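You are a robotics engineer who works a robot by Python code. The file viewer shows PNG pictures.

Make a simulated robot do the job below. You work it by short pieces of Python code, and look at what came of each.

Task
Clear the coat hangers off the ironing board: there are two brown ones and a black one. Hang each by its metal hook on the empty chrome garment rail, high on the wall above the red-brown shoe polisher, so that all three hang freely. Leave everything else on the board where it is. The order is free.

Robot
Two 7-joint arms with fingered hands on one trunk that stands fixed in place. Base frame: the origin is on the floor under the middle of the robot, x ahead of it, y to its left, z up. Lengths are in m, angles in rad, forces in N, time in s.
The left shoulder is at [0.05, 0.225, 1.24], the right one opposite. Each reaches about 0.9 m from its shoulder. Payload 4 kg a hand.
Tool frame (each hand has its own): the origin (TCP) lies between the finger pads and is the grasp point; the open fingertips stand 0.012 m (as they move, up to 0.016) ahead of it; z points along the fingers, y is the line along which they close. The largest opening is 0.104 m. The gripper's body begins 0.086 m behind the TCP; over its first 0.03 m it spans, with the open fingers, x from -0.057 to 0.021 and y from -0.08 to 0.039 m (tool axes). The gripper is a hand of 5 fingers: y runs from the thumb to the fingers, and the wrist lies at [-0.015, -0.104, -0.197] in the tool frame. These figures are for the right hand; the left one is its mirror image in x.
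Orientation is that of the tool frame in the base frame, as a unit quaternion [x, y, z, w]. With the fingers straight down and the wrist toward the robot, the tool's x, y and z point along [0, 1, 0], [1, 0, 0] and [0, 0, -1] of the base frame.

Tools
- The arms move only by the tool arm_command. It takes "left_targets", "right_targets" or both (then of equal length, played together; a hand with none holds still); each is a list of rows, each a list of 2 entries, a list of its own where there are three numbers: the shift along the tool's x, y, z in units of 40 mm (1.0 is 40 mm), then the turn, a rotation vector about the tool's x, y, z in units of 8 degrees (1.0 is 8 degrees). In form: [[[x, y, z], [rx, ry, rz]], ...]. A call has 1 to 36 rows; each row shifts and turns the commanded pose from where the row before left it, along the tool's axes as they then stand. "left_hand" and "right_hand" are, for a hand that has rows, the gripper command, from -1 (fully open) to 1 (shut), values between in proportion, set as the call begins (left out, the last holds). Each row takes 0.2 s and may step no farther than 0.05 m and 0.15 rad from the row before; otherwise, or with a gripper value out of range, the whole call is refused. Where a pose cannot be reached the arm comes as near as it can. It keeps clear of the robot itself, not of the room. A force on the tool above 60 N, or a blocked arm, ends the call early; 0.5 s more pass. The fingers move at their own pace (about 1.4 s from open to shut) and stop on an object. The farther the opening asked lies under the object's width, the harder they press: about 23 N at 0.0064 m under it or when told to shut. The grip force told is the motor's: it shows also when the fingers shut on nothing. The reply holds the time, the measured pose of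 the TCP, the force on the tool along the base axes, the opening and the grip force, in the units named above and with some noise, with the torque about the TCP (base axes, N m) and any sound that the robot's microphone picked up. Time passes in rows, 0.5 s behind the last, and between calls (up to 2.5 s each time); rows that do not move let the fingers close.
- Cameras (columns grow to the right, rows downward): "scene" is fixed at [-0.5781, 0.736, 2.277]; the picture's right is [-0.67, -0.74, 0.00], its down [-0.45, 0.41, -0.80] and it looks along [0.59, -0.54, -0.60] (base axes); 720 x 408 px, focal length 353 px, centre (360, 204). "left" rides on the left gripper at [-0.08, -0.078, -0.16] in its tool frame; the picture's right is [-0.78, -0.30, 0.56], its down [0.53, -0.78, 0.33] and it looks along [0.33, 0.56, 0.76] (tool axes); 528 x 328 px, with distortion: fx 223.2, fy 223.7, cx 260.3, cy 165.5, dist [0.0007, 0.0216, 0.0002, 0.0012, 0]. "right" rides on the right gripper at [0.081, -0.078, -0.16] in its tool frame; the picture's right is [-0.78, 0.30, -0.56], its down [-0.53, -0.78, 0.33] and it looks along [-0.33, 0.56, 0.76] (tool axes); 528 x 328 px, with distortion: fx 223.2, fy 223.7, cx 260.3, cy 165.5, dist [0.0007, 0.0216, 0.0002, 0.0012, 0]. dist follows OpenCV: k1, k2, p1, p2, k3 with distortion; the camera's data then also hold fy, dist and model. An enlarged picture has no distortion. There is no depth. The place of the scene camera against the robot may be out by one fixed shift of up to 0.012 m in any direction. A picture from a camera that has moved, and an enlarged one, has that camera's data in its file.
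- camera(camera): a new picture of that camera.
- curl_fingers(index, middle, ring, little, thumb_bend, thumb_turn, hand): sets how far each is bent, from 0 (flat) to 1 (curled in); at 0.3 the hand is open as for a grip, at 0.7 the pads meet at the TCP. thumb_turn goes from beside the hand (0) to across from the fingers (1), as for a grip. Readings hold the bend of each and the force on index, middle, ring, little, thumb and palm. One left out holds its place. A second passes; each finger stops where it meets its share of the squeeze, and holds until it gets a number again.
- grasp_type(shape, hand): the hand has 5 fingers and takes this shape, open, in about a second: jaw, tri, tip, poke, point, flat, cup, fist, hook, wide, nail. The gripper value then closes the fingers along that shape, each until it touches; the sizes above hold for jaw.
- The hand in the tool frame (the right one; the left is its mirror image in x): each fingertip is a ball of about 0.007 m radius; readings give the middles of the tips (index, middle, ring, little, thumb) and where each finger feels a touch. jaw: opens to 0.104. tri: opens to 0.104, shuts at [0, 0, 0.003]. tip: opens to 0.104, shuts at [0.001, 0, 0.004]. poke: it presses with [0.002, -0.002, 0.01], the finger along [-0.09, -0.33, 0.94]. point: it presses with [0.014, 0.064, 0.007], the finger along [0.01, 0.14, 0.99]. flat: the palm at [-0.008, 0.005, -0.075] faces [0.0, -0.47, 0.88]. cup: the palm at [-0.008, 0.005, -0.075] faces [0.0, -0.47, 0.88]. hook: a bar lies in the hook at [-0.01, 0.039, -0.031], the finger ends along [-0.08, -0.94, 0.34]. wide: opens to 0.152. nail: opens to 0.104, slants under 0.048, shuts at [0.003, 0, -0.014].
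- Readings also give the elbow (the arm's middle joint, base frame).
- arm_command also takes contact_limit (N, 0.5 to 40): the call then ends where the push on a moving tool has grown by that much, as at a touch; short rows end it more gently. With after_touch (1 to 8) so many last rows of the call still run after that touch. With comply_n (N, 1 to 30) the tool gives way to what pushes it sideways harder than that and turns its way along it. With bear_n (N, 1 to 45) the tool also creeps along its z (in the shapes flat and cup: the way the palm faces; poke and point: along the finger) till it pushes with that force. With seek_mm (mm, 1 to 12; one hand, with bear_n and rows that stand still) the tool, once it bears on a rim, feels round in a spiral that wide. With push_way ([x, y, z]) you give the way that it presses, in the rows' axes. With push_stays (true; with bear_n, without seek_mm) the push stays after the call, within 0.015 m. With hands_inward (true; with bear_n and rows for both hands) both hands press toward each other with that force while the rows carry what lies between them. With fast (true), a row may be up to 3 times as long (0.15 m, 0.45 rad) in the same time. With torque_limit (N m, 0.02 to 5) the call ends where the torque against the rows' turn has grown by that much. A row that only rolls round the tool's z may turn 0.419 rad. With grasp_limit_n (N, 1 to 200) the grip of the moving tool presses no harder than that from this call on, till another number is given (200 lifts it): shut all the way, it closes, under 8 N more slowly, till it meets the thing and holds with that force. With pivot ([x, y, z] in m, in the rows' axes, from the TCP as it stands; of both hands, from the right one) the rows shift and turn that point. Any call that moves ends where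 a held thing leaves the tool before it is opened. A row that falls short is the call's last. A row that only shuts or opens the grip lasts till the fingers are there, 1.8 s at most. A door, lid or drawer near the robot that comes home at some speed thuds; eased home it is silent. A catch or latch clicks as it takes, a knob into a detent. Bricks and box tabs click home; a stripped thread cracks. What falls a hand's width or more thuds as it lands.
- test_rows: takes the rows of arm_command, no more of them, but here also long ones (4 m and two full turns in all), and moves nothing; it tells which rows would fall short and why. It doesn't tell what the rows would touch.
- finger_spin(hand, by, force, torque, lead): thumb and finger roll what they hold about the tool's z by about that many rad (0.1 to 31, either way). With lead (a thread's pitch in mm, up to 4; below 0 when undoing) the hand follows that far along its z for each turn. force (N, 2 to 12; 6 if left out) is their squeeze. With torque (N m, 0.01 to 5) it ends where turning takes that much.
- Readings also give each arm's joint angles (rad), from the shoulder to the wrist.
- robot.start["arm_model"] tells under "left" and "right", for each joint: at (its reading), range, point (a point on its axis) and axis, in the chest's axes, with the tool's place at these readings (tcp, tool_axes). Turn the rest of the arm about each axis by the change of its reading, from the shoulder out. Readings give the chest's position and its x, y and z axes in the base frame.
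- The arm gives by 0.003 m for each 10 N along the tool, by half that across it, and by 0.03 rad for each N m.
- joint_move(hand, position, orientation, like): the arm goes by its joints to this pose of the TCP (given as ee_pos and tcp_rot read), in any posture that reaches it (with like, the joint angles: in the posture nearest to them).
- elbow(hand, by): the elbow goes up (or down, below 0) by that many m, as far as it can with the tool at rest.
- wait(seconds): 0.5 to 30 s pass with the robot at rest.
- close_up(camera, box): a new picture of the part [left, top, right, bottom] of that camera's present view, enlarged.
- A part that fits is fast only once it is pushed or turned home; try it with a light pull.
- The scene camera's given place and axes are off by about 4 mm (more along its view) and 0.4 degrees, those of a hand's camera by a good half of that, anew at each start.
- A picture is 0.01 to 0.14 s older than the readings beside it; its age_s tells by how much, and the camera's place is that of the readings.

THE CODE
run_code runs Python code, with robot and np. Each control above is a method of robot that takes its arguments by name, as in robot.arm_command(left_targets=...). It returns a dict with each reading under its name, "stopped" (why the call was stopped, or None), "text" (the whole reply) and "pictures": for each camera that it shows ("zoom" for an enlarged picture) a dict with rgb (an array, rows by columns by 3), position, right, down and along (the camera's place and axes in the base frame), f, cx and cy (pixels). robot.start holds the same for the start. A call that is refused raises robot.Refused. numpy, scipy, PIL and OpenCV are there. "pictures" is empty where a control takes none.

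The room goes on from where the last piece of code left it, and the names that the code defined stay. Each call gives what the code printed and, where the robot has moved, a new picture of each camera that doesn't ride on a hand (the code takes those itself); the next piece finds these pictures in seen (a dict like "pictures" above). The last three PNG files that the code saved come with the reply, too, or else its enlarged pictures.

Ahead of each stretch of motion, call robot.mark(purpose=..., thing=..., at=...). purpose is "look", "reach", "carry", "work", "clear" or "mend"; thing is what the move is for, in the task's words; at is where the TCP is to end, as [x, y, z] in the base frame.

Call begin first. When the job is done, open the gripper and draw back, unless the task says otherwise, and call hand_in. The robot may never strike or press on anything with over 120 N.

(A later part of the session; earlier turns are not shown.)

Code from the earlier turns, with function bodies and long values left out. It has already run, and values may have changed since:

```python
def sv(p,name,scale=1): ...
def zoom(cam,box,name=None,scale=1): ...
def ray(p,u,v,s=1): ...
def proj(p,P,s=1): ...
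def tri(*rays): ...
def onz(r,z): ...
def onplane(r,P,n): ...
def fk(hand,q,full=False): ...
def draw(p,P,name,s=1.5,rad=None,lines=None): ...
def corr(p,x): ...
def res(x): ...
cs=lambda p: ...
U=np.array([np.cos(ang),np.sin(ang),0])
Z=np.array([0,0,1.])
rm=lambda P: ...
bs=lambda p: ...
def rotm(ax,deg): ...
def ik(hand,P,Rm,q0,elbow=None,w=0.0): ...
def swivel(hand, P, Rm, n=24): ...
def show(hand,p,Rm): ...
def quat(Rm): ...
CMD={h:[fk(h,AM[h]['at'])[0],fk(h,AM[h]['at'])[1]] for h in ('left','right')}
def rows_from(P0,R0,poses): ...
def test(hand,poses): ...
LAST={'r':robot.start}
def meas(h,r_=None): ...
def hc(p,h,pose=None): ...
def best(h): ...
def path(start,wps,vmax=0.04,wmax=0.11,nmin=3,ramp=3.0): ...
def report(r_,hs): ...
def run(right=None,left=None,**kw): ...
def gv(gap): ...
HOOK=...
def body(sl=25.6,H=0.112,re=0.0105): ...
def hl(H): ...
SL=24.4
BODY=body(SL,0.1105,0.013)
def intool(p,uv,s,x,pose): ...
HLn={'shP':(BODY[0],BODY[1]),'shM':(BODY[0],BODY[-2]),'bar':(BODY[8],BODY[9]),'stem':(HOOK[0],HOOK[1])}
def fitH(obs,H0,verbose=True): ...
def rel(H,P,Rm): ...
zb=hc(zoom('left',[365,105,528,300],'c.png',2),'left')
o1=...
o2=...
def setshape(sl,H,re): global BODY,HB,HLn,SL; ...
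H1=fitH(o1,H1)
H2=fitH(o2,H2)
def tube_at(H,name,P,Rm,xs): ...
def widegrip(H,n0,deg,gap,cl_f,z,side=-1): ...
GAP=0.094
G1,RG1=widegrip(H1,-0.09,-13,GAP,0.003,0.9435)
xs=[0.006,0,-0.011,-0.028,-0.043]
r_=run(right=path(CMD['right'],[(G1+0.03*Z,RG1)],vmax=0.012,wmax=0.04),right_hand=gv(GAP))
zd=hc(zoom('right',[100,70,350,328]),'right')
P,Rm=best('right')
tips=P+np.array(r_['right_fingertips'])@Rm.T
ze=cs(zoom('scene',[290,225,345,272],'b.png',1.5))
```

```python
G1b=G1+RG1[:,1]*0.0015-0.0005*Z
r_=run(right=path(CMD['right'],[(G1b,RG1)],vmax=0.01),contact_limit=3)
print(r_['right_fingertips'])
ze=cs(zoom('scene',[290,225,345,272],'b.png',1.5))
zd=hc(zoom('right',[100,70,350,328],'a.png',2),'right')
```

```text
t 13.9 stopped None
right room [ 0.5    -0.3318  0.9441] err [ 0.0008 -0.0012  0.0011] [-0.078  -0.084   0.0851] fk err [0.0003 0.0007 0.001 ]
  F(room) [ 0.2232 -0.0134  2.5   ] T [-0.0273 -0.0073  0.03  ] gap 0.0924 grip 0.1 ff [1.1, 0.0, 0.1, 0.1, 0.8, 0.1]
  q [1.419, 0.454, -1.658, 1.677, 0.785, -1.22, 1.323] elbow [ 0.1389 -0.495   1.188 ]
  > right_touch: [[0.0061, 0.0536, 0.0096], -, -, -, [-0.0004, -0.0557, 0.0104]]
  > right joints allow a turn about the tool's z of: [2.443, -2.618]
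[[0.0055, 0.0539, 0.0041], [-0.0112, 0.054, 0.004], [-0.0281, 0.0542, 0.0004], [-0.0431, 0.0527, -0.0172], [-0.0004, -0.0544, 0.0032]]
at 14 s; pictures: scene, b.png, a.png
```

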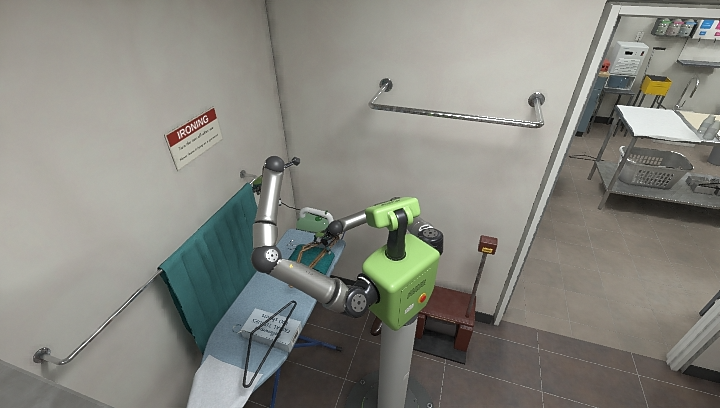

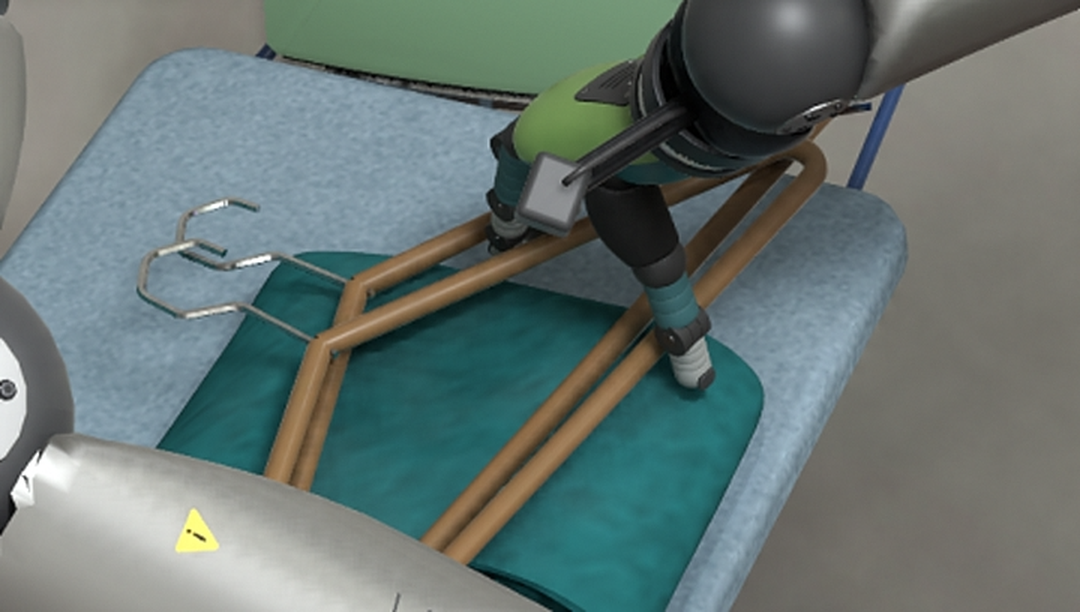

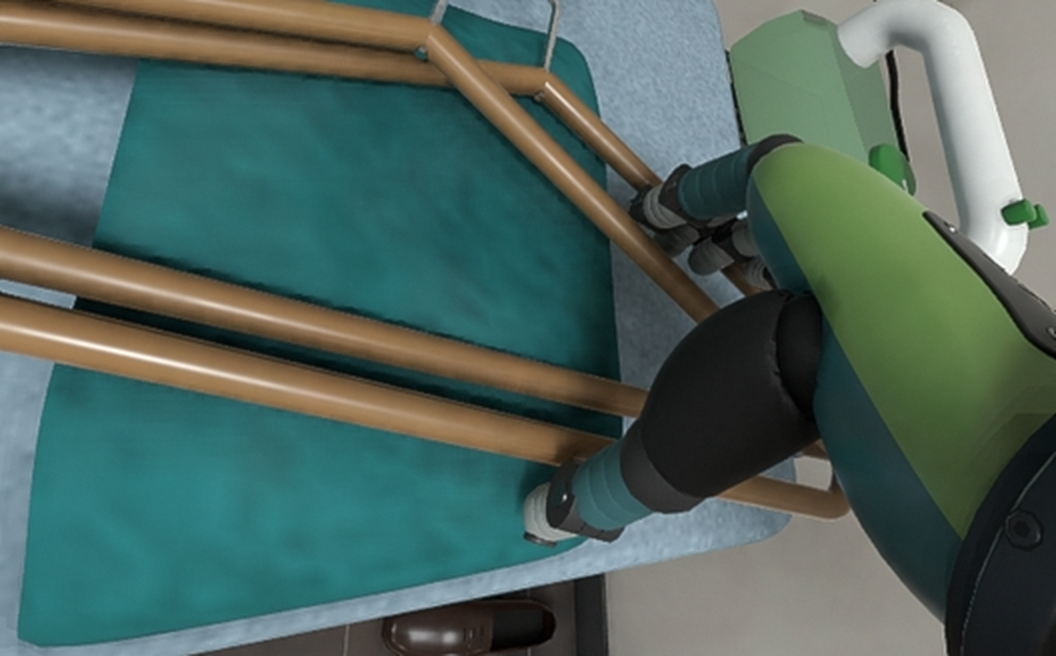

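```python
Pn=G1b+0.0018*Z
r_=run(right=[(Pn,RG1)]*5,right_hand=1.0,grasp_limit_n=15)
print(r_['right_fingertips'],r_['right_bend'])
ze=cs(zoom('scene',[280,225,345,272],'b.png',1.5))
zd=hc(zoom('right',[0,20,350,328],'a.png',2),'right')
```

```text
t 15.3 stopped None
right room [ 0.4996 -0.3294  0.9451] err [0.0004 0.0012 0.0003] [ 0.084  -0.078   0.0851] fk err [0.0006 0.0003 0.0006]
  F(room) [-0.1866 -0.1232  0.4   ] T [-0.02   -0.0346 -0.02  ] gap 0.072 grip 2.2 ff [0.7, 0.6, 0.0, 0.1, 0.6, 0.0]
  q [1.421, 0.454, -1.656, 1.676, 0.789, -1.222, 1.321] elbow [ 0.1389 -0.495   1.188 ]
  > right_touch: [[0.0098, 0.0495, 0.0113], [-0.0105, 0.0331, -0.0035], -, -, [0.0023, -0.0431, -0.0009]]
  > right joints allow a turn about the tool's z of: [2.443, -2.793]
[[0.0061, 0.045, 0.0034], [-0.0117, 0.0353, 0.0034], [-0.0273, 0.037, 0.0011], [-0.0417, 0.0322, -0.0122], [0.0002, -0.0496, 0.0032]] [0.41, 0.49, 0.48, 0.52, 0.39, 0.99]
at 15 s; pictures: scene, b.png, a.png
```

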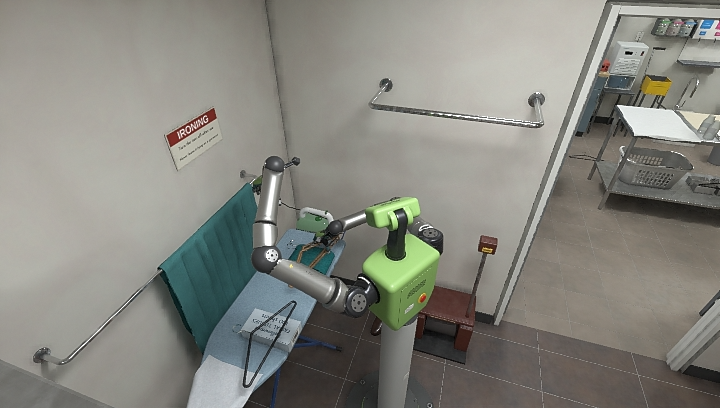

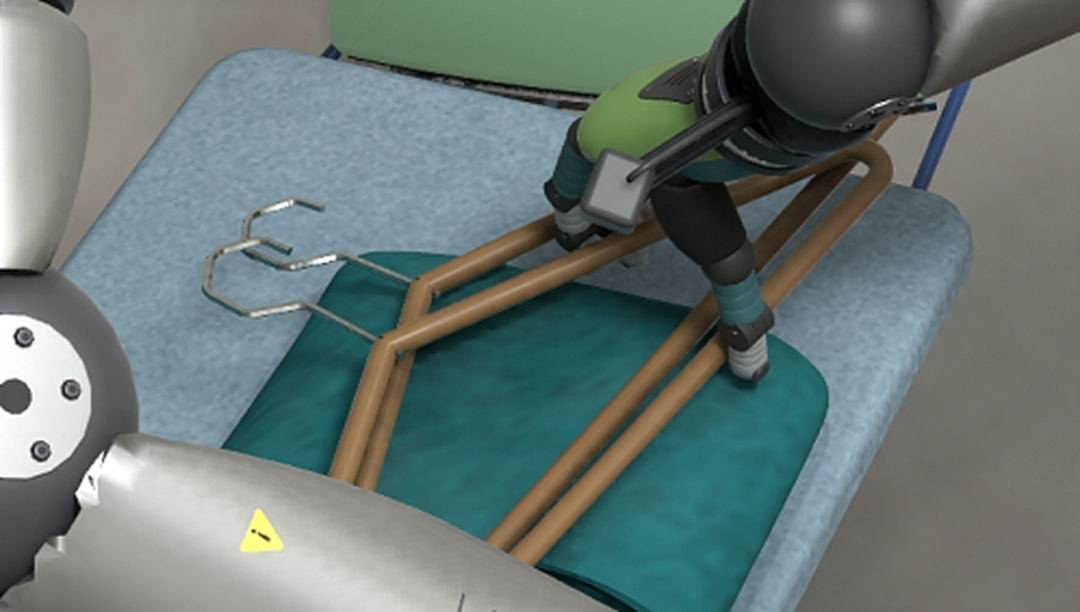

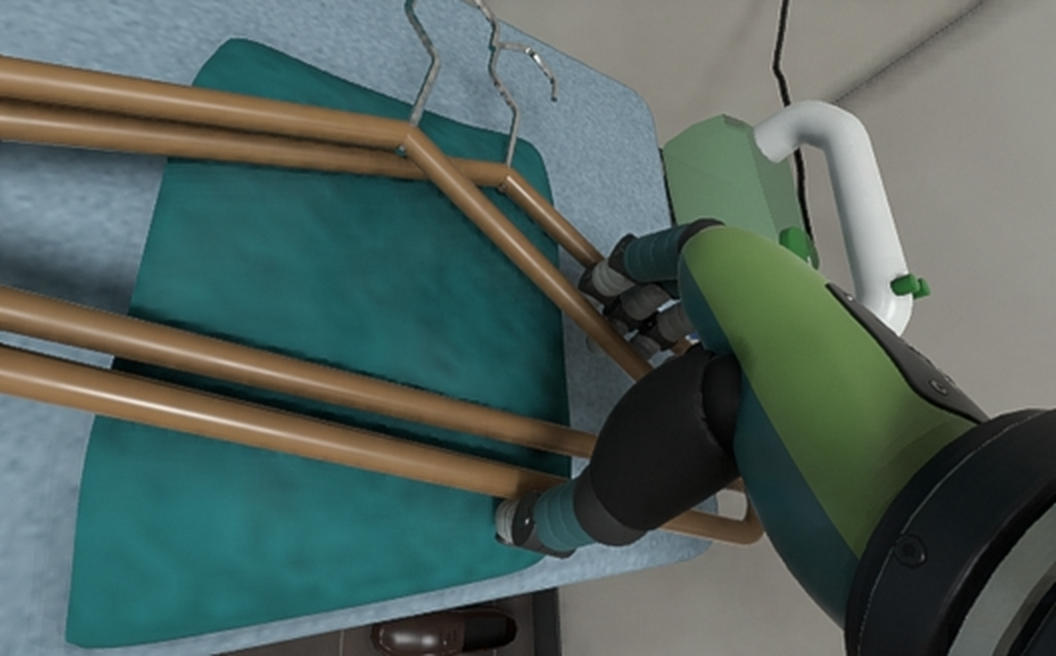

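```python
r_=robot.wait(seconds=0.5);LAST['r']=r_;report(r_,['right']);print(r_['right_fingertips'],r_['right_bend'])
```

```text
t 15.8 stopped None
right room [ 0.4995 -0.329   0.9456] err [0.0003 0.0016 0.0008] [ 0.0839 -0.0779  0.0071] fk err [ 0.0002 -0.0005  0.0006]
  F(room) [-1.3356  0.8866  2.3   ] T [ 0.047  -0.0387  0.05  ] gap 0.0704 grip 14.8 ff [7.7, 3.1, 0.8, 0.1, 12.1, 0.1]
  q [1.421, 0.456, -1.656, 1.677, 0.789, -1.222, 1.321] elbow [ 0.1389 -0.495   1.188 ]
  > right_touch: [[0.0078, 0.0419, -0.0033], [-0.0109, 0.0364, -0.0046], [-0.0271, 0.0335, -0.0051], -, [0.0014, -0.0405, 0.0009]]
[[0.0062, 0.0435, 0.0044], [-0.0108, 0.0338, 0.0048], [-0.0269, 0.0364, 0.0008], [-0.0421, 0.0353, -0.0116], [-0.0001, -0.0453, 0.0039]] [0.42, 0.49, 0.48, 0.5, 0.41, 0.99]
at 16 s; pictures: scene
```

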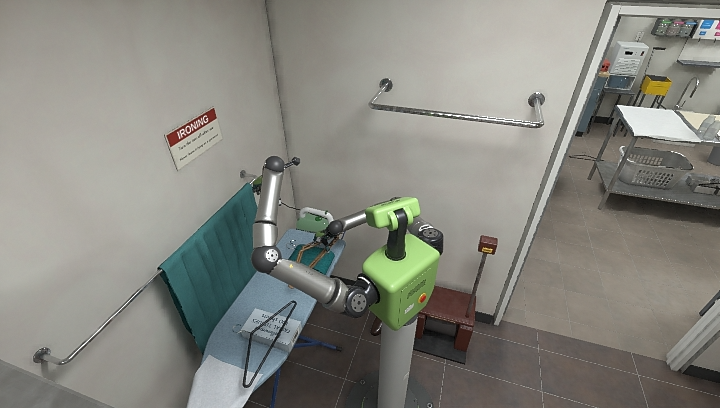

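```python
RAILN,RAILZ=-0.555,1.678
robot.mark(purpose='carry',thing='upper brown coat hanger',at=[float(v) for v in bs([0.235,-0.63,1.53])])
r_=run(right=path(CMD['right'],[(CMD['right'][0]+0.10*Z,RG1)],vmax=0.022,ramp=3))
print(r_['right_fingertips'],r_['right_bend'])
ze=cs(zoom('scene',[275,200,355,272],'b.png',1.5))
zd=hc(robot.camera(camera='right')['pictures']['right'],'right');sv(zd,'a.png',2)
zb=hc(zoom('left',[350,80,528,310],'c.png',2),'left')
```

```text
t 17.7 stopped None
right room [ 0.4975 -0.3307  1.0446] err [-0.0017 -0.0001 -0.0002] [ 0.0899 -0.24    0.0851] fk err [-0.001  -0.0003  0.0011]
  F(room) [-0.8562 -0.083  -1.2   ] T [-0.041 -0.011  0.01 ] gap 0.0635 grip 15.1 ff [10.5, 0.0, 0.0, 0.0, 11.2, 0.1]
  q [1.564, 0.473, -1.553, 1.723, 0.96, -1.351, 1.239] elbow [ 0.1385 -0.5013  1.2405]
  > right_touch: [[0.0096, 0.0421, -0.0119], -, -, -, [0.0011, -0.0372, 0.0012]]
  > right joints allow a turn about the tool's z of: [2.443, -2.793]
[[0.0061, 0.0418, 0.0042], [-0.0108, 0.0285, 0.0029], [-0.0277, 0.0323, -0.0002], [-0.0421, 0.0353, -0.0116], [-0.0014, -0.0418, 0.0027]] [0.43, 0.54, 0.51, 0.5, 0.44, 1.0]
at 18 s; pictures: scene, b.png, a.png, c.png
```

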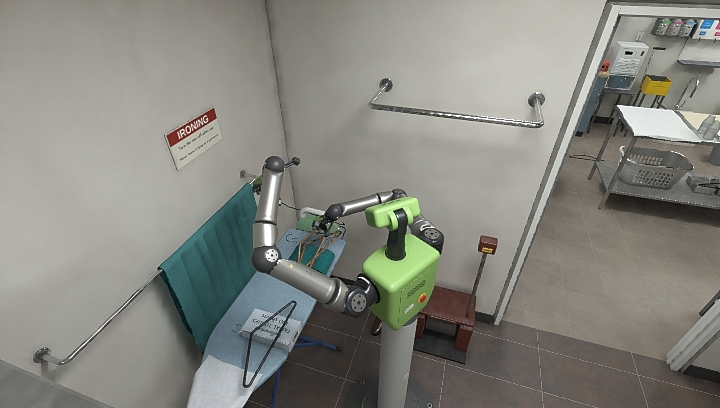

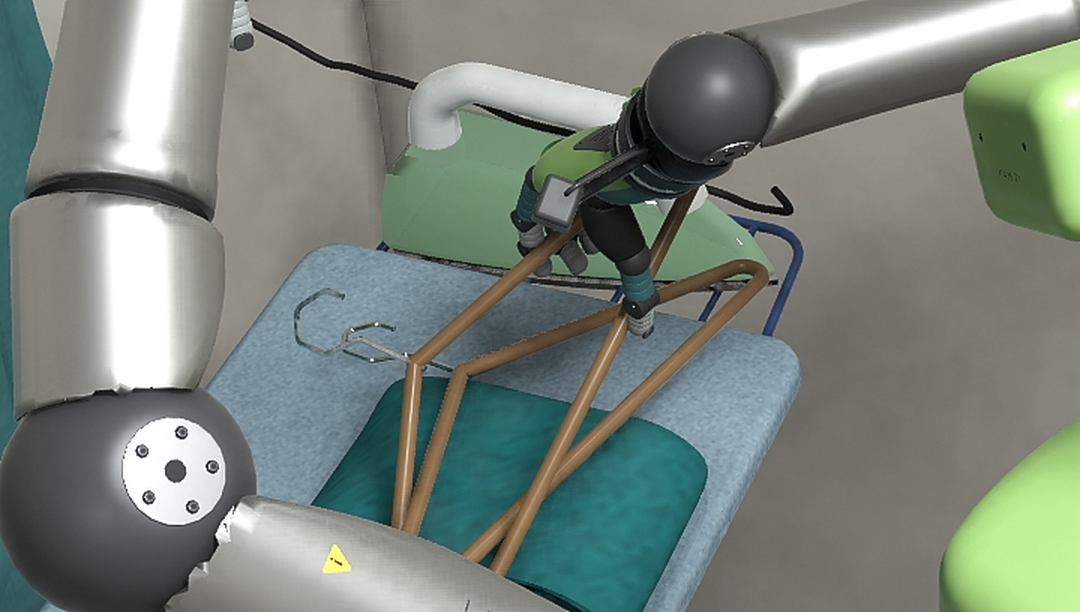

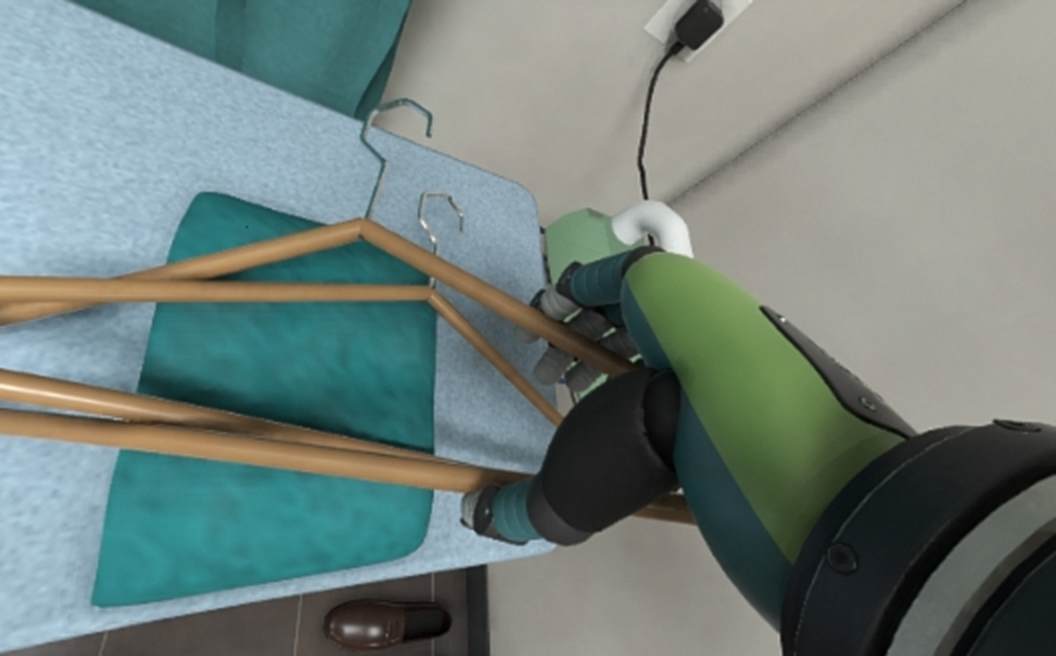

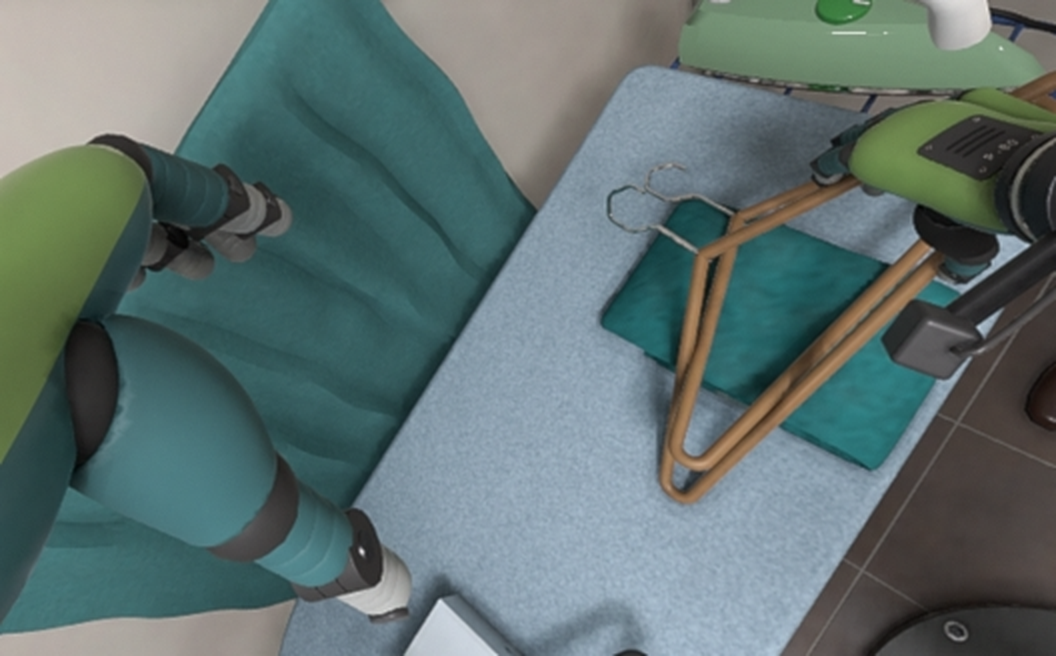

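```python
r_=robot.wait(seconds=2);LAST['r']=r_;report(r_,['right']);print(r_['right_fingertips'],r_['right_bend'])
zg=hc(zoom('left',[385,200,475,300],'a.png',2),'left')
zd2=hc(zoom('right',[130,30,350,290],'b.png',2),'right')
ze2=cs(zoom('scene',[280,255,330,300],'c.png',1.5))
```

```text
t 19.7 stopped None
right room [ 0.4975 -0.3307  1.0445] err [-0.0017 -0.0001 -0.0003] [ 0.0899 -0.24    0.0851] fk err [-0.001  -0.0003  0.0011]
  F(room) [ 0.0232 -0.3598 -1.1   ] T [-0.0173  0.01    0.02  ] gap 0.0645 grip 14.7 ff [10.3, 0.0, 0.1, 0.1, 11.2, 0.1]
  q [1.564, 0.473, -1.553, 1.723, 0.96, -1.351, 1.239] elbow [ 0.1385 -0.5013  1.2405]
  > right_touch: [[0.0078, 0.0423, -0.0122], -, -, -, [0.0017, -0.0377, 0.0005]]
[[0.0052, 0.0423, 0.0024], [-0.0108, 0.0285, 0.0029], [-0.0277, 0.0323, -0.0002], [-0.0421, 0.0353, -0.0116], [0.0002, -0.0424, 0.0041]] [0.44, 0.54, 0.51, 0.5, 0.43, 0.99]
at 20 s; pictures: scene, a.png, b.png, c.png
```

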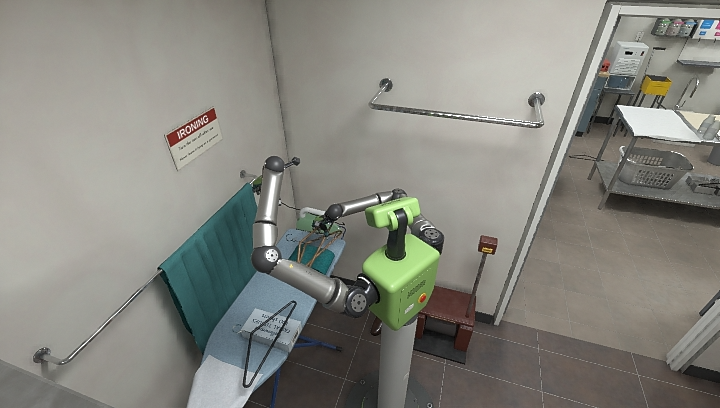

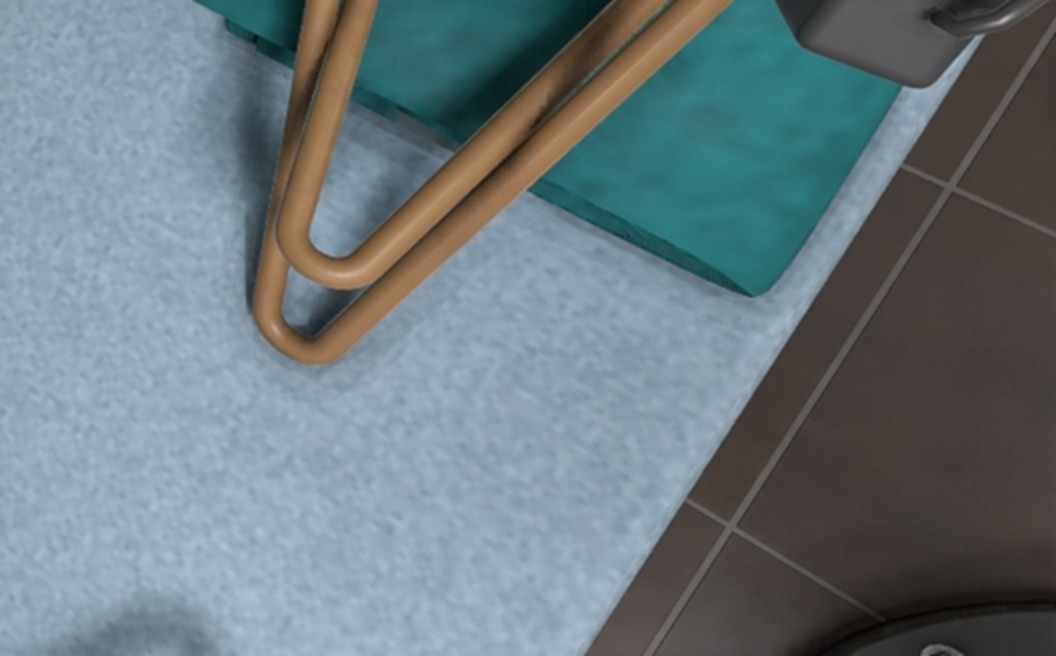

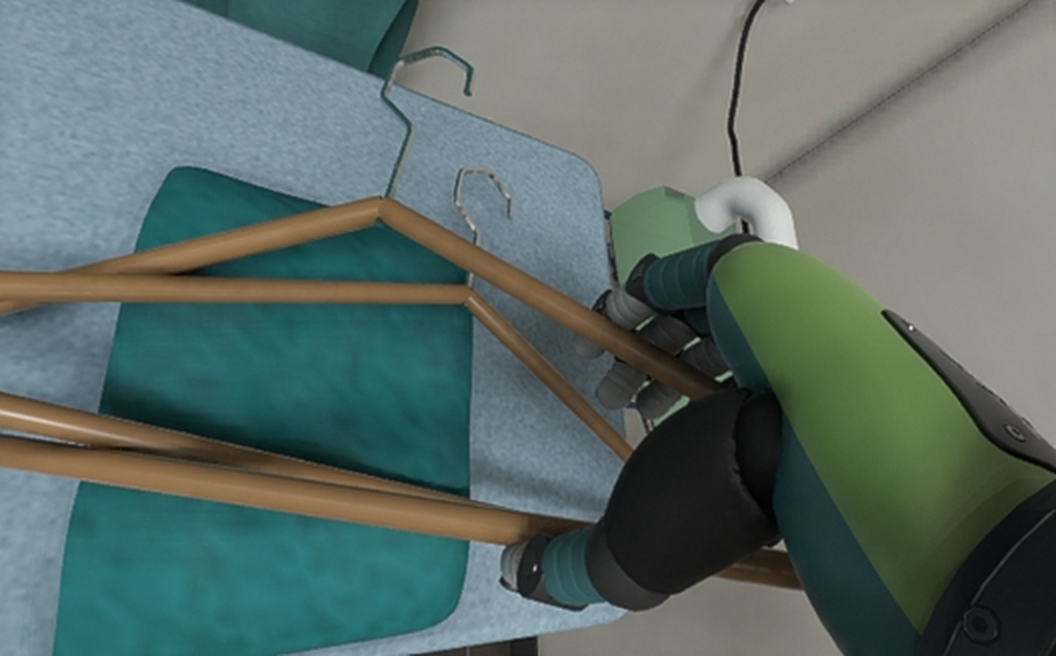

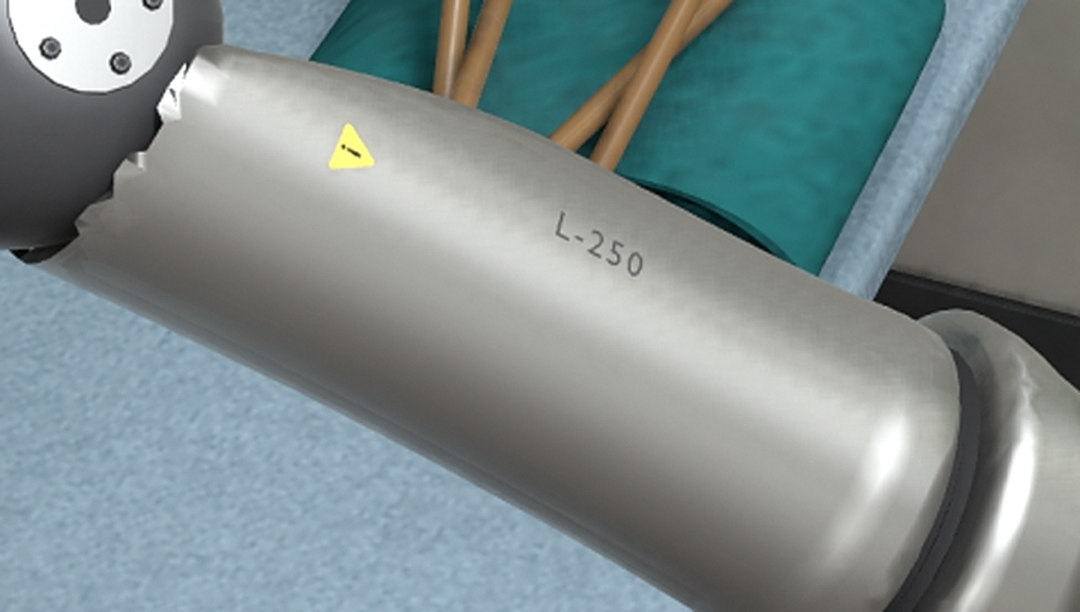

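```python
o1=[(zd2,2,'apex',(382,211)),(zd2,2,'neck',(410,127)),(zd2,2,'h1',(385,95)),(zd2,2,'tip',(468,94)),(zd2,2,'shP',(200,255)),(zd2,2,'shM',(600,331)),(zd2,2,'shM',(700,387)),(zd2,2,'bar',(10,453)),(zd2,2,'bar',(480,523)),(zd2,2,'bar',(770,567)),
(zg,2,'endP',(305,352)),(zg,2,'bar',(600,108)),(zg,2,'shP',(320,15)),(zb,2,'apex',(705,255)),
(ze,1.5,'apex',(415,363)),(ze,1.5,'tip',(344,296)),(ze,1.5,'neck',(356,337)),(ze,1.5,'bar',(507,563)),(ze,1.5,'bar',(670,228)),(ze,1.5,'shP',(401,515)),(ze,1.5,'shM',(510,279))]
o2=[(zd2,2,'apex',(468,295)),(zd2,2,'tip',(509,217)),(zd2,2,'shP',(10,286)),(zd2,2,'shM',(600,424)),(zd2,2,'bar',(10,408)),
(zg,2,'endP',(338,275)),(zg,2,'bar',(500,137)),(zg,2,'shP',(357,15)),(zb,2,'apex',(738,218)),
(ze,1.5,'apex',(459,373)),(ze,1.5,'tip',(395,328)),(ze,1.5,'bar',(480,549)),(ze,1.5,'bar',(700,341)),(ze,1.5,'shP',(415,520)),(ze,1.5,'shM',(700,278)),(ze,1.5,'endM',(757,270))]
H1=fitH(o1,(H1[0]+0.06*Z,rotm(U,-25)@H1[1]));H2=fitH(o2,H2)
P,Rm=best('right')
print('sh',tube_at(H1,'shM',P,Rm,xs));print('bar',tube_at(H1,'bar',P,Rm,[0,-0.03]));print(rel(H1,P,Rm))
for H in (H1,H2): print(rm(H[0]+BODY[[1,4,8,13]]@H[1].T))
draw(zd2,None,'a.png',2,lines=hl(H1)+hl(H2));draw(zg,None,'b.png',2,lines=hl(H1)+hl(H2))
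```

```text
apex [ 0.5958 -0.2729  1.0067] n [ 0.2065  0.7969 -0.5677] h [ 0.977  -0.1998  0.0749] rms mm 1.19 max 5.13
apex [ 0.6023 -0.3373  0.9376] n [0.1723 0.9762 0.1315] h [ 0.9849 -0.1731 -0.0059] rms mm 1.0 max 2.07
sh [[ 0.006   0.0372 -0.0134]
 [-0.      0.0355 -0.0169]
 [-0.011   0.0323 -0.0233]
 [-0.028   0.0274 -0.0331]
 [-0.043   0.0231 -0.0418]]
bar [[ 0.     -0.0308 -0.0008]
 [-0.03   -0.0248 -0.0217]]
(array([0.095 , 0.063 , 0.0381]), array([[ 0.8092,  0.2451, -0.5339],
       [-0.1607,  0.9665,  0.2002],
       [ 0.5651, -0.0762,  0.8215]]))
[[ 0.5515 -0.0981  0.8881]
 [ 0.5418 -0.0899  0.883 ]
 [ 0.5271 -0.0974  0.8892]
 [ 0.4571 -0.4164  1.1156]]
[[ 0.5506 -0.1296  0.964 ]
 [ 0.5405 -0.1203  0.9651]
 [ 0.5262 -0.1304  0.9635]
 [ 0.4699 -0.5202  0.9112]]
at 20 s; pictures: a.png, b.png
```

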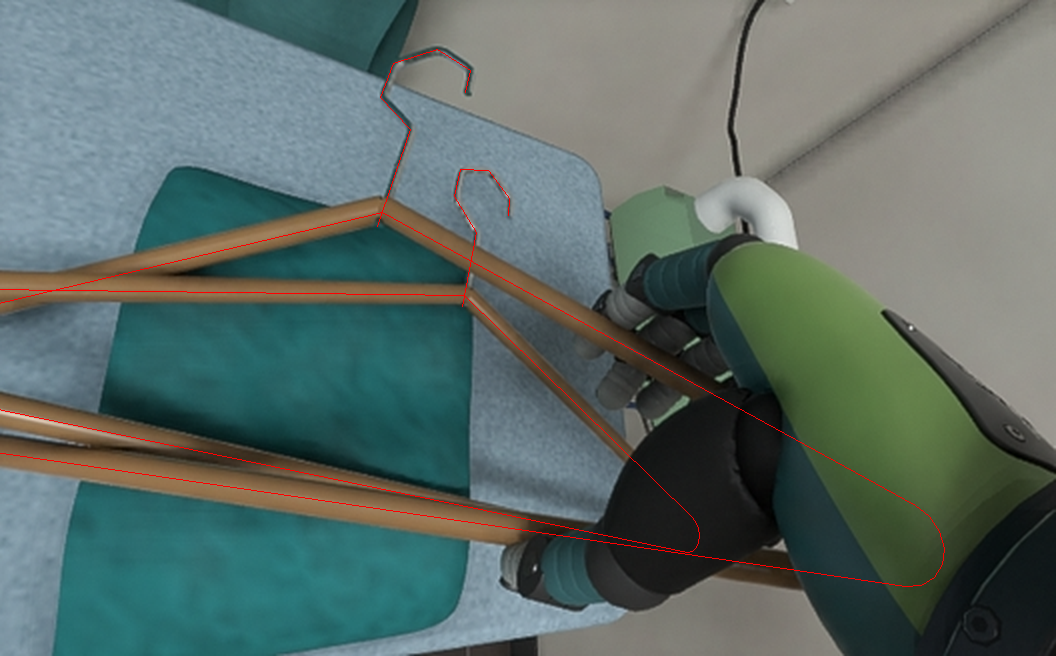

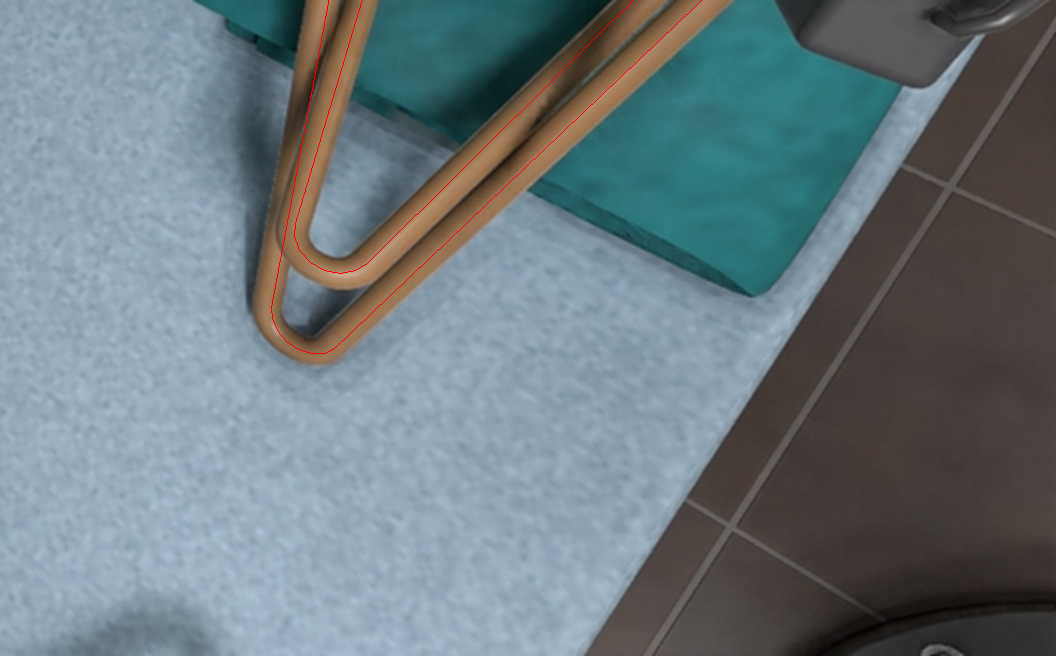

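```python
nd=H1[1][:,0].copy();nd[2]=0;nd/=np.linalg.norm(nd);print(rm(nd))
Pn=CMD['right'][0]+0.065*bs([0.16,0.987,0])+0.002*Z
robot.mark(purpose='mend',thing='upper brown coat hanger',at=[float(v) for v in Pn])
r_=run(right=path(CMD['right'],[(Pn,RG1)],vmax=0.012,ramp=2))
print(r_['right_fingertips'],r_['right_bend'])
ze=cs(zoom('scene',[275,200,355,272],'b.png',1.5))
zd=hc(robot.camera(camera='right')['pictures']['right'],'right');sv(zd,'a.png',2)
zb=hc(zoom('left',[330,100,528,320],'c.png',2),'left')
```

```text
[0.2509 0.968  0.    ]
t 21.3 stopped None
right room [ 0.5095 -0.2673  1.0465] err [-0.0001 -0.0008 -0.0003] [ 0.0899 -0.24    0.0851] fk err [-0.     -0.0013  0.0002]
  F(room) [-0.7366 -1.0758 -1.5   ] T [-0.0173  0.01    0.02  ] gap 0.0645 grip 15.1 ff [10.4, 0.0, 0.1, 0.0, 11.2, 0.0]
  q [1.571, 0.328, -1.559, 1.703, 0.942, -1.422, 1.346] elbow [ 0.1767 -0.4702  1.2437]
  > right_touch: [[0.0082, 0.0421, -0.0124], -, -, -, [0.0007, -0.0368, 0.0012]]
  > right joints allow a turn about the tool's z of: [2.269, -2.793]
[[0.0052, 0.0423, 0.0024], [-0.0108, 0.0285, 0.0029], [-0.0277, 0.0323, -0.0002], [-0.0421, 0.0353, -0.0116], [0.0002, -0.0424, 0.0041]] [0.44, 0.54, 0.51, 0.5, 0.43, 0.99]
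at 21 s; pictures: scene, b.png, a.png, c.png
```

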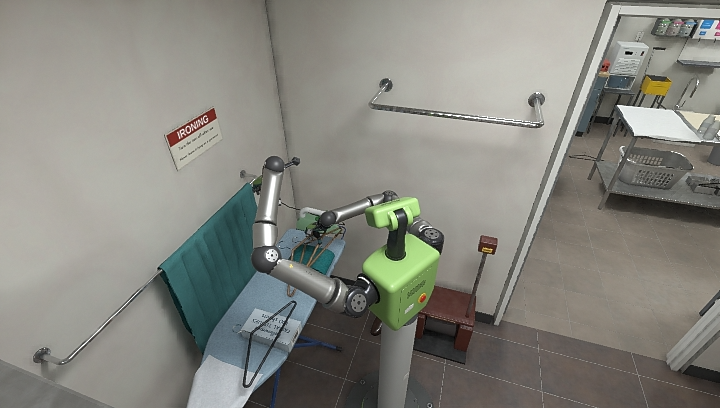

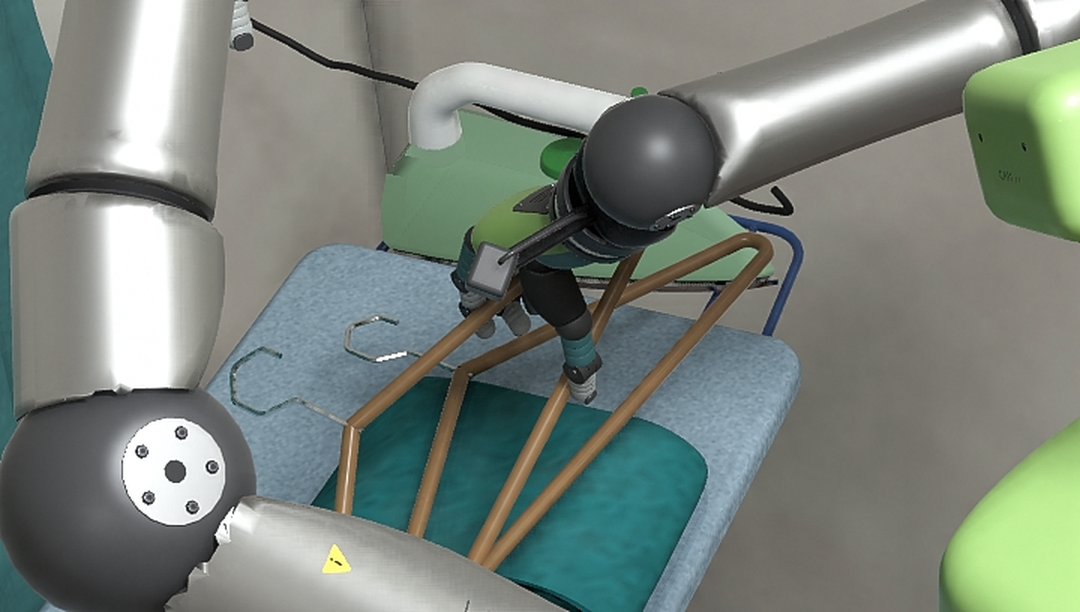

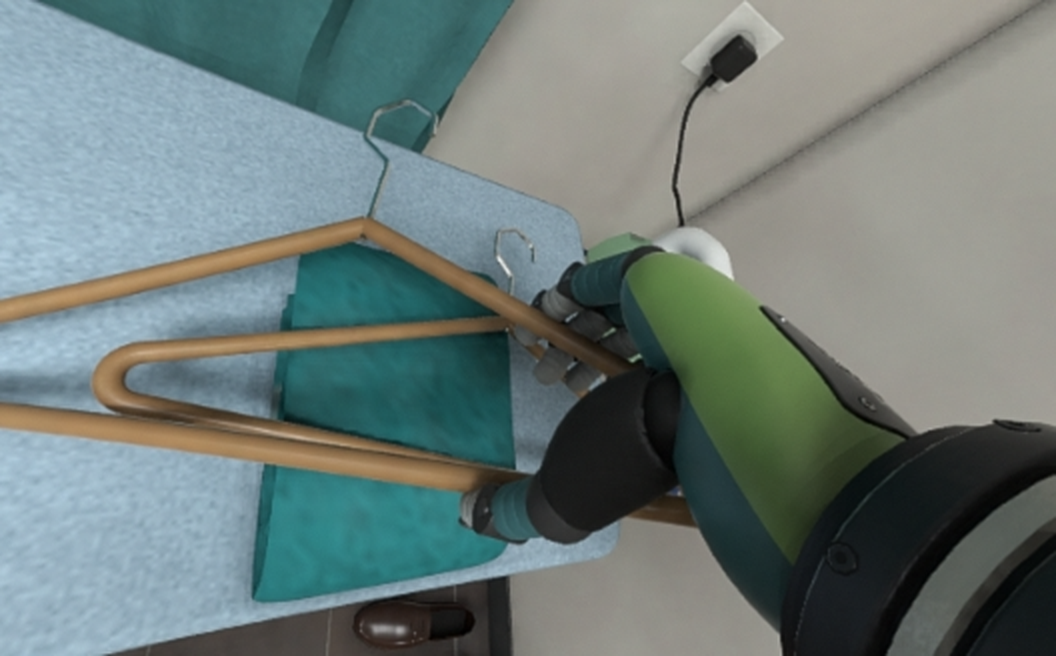

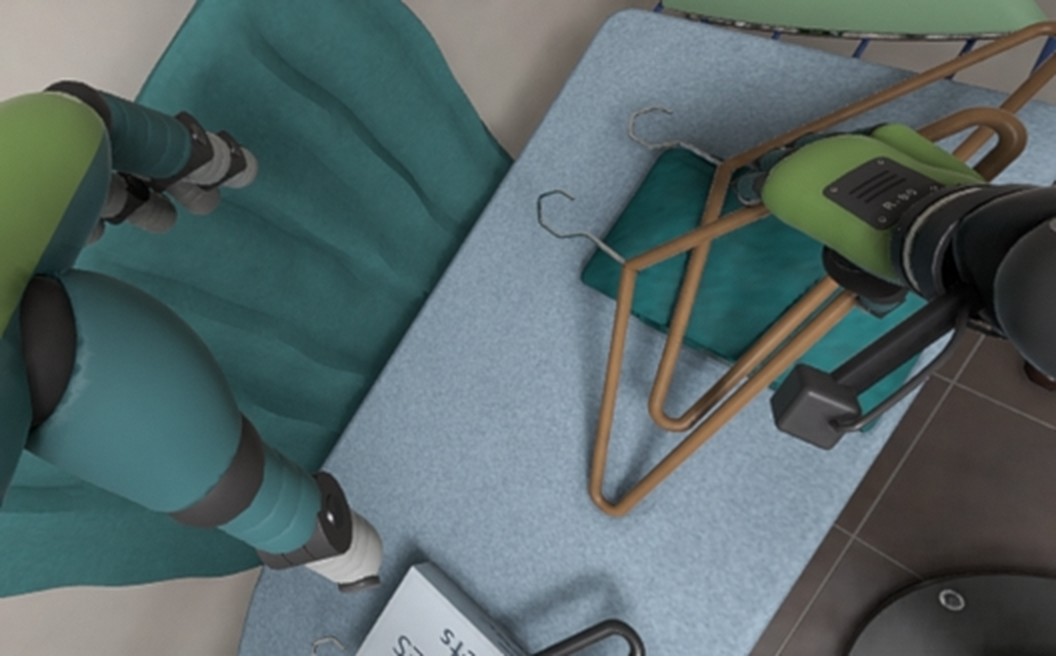

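```python
def curl(hand,**kw):
    r_=robot.curl_fingers(hand=hand,**kw);LAST['r']=r_;report(r_,[hand]);print(r_[hand+'_fingertips'],r_[hand+'_bend']);return r_
r_=curl('right',middle=0.66,ring=0.70,little=0.72)
ze=cs(zoom('scene',[275,200,355,272],'b.png',1.5))
zd=hc(robot.camera(camera='right')['pictures']['right'],'right');sv(zd,'a.png',2)
zb=hc(zoom('left',[330,100,528,320],'c.png',2),'left')
```

```text
t 22.2 stopped None
right room [ 0.5093 -0.2676  1.0467] err [-0.0003 -0.0011 -0.0001] [ 0.0899 -0.24    0.0851] fk err [-0.0007 -0.0004  0.    ]
  F(room) [ 0.7562 -0.0902 -0.7   ] T [-0.0196  0.046   0.02  ] gap 0.0691 grip 11.8 ff [7.3, 2.1, 0.1, 2.3, 11.8, 0.0]
  q [1.571, 0.328, -1.559, 1.705, 0.944, -1.422, 1.346] elbow [ 0.1767 -0.4702  1.2437]
  > right_touch: [[0.0077, 0.0412, -0.0112], [-0.0093, 0.0341, -0.019], -, [-0.0476, 0.0209, -0.0474], [0.0037, -0.038, -0.0001]]
[[0.0055, 0.0409, 0.0038], [-0.0121, 0.0219, 0.0055], [-0.0304, 0.0219, 0.0029], [-0.045, 0.0166, -0.012], [0.0007, -0.0429, 0.0028]] [0.44, 0.57, 0.57, 0.63, 0.44, 0.99]
at 22 s; pictures: scene, b.png, a.png, c.png
```

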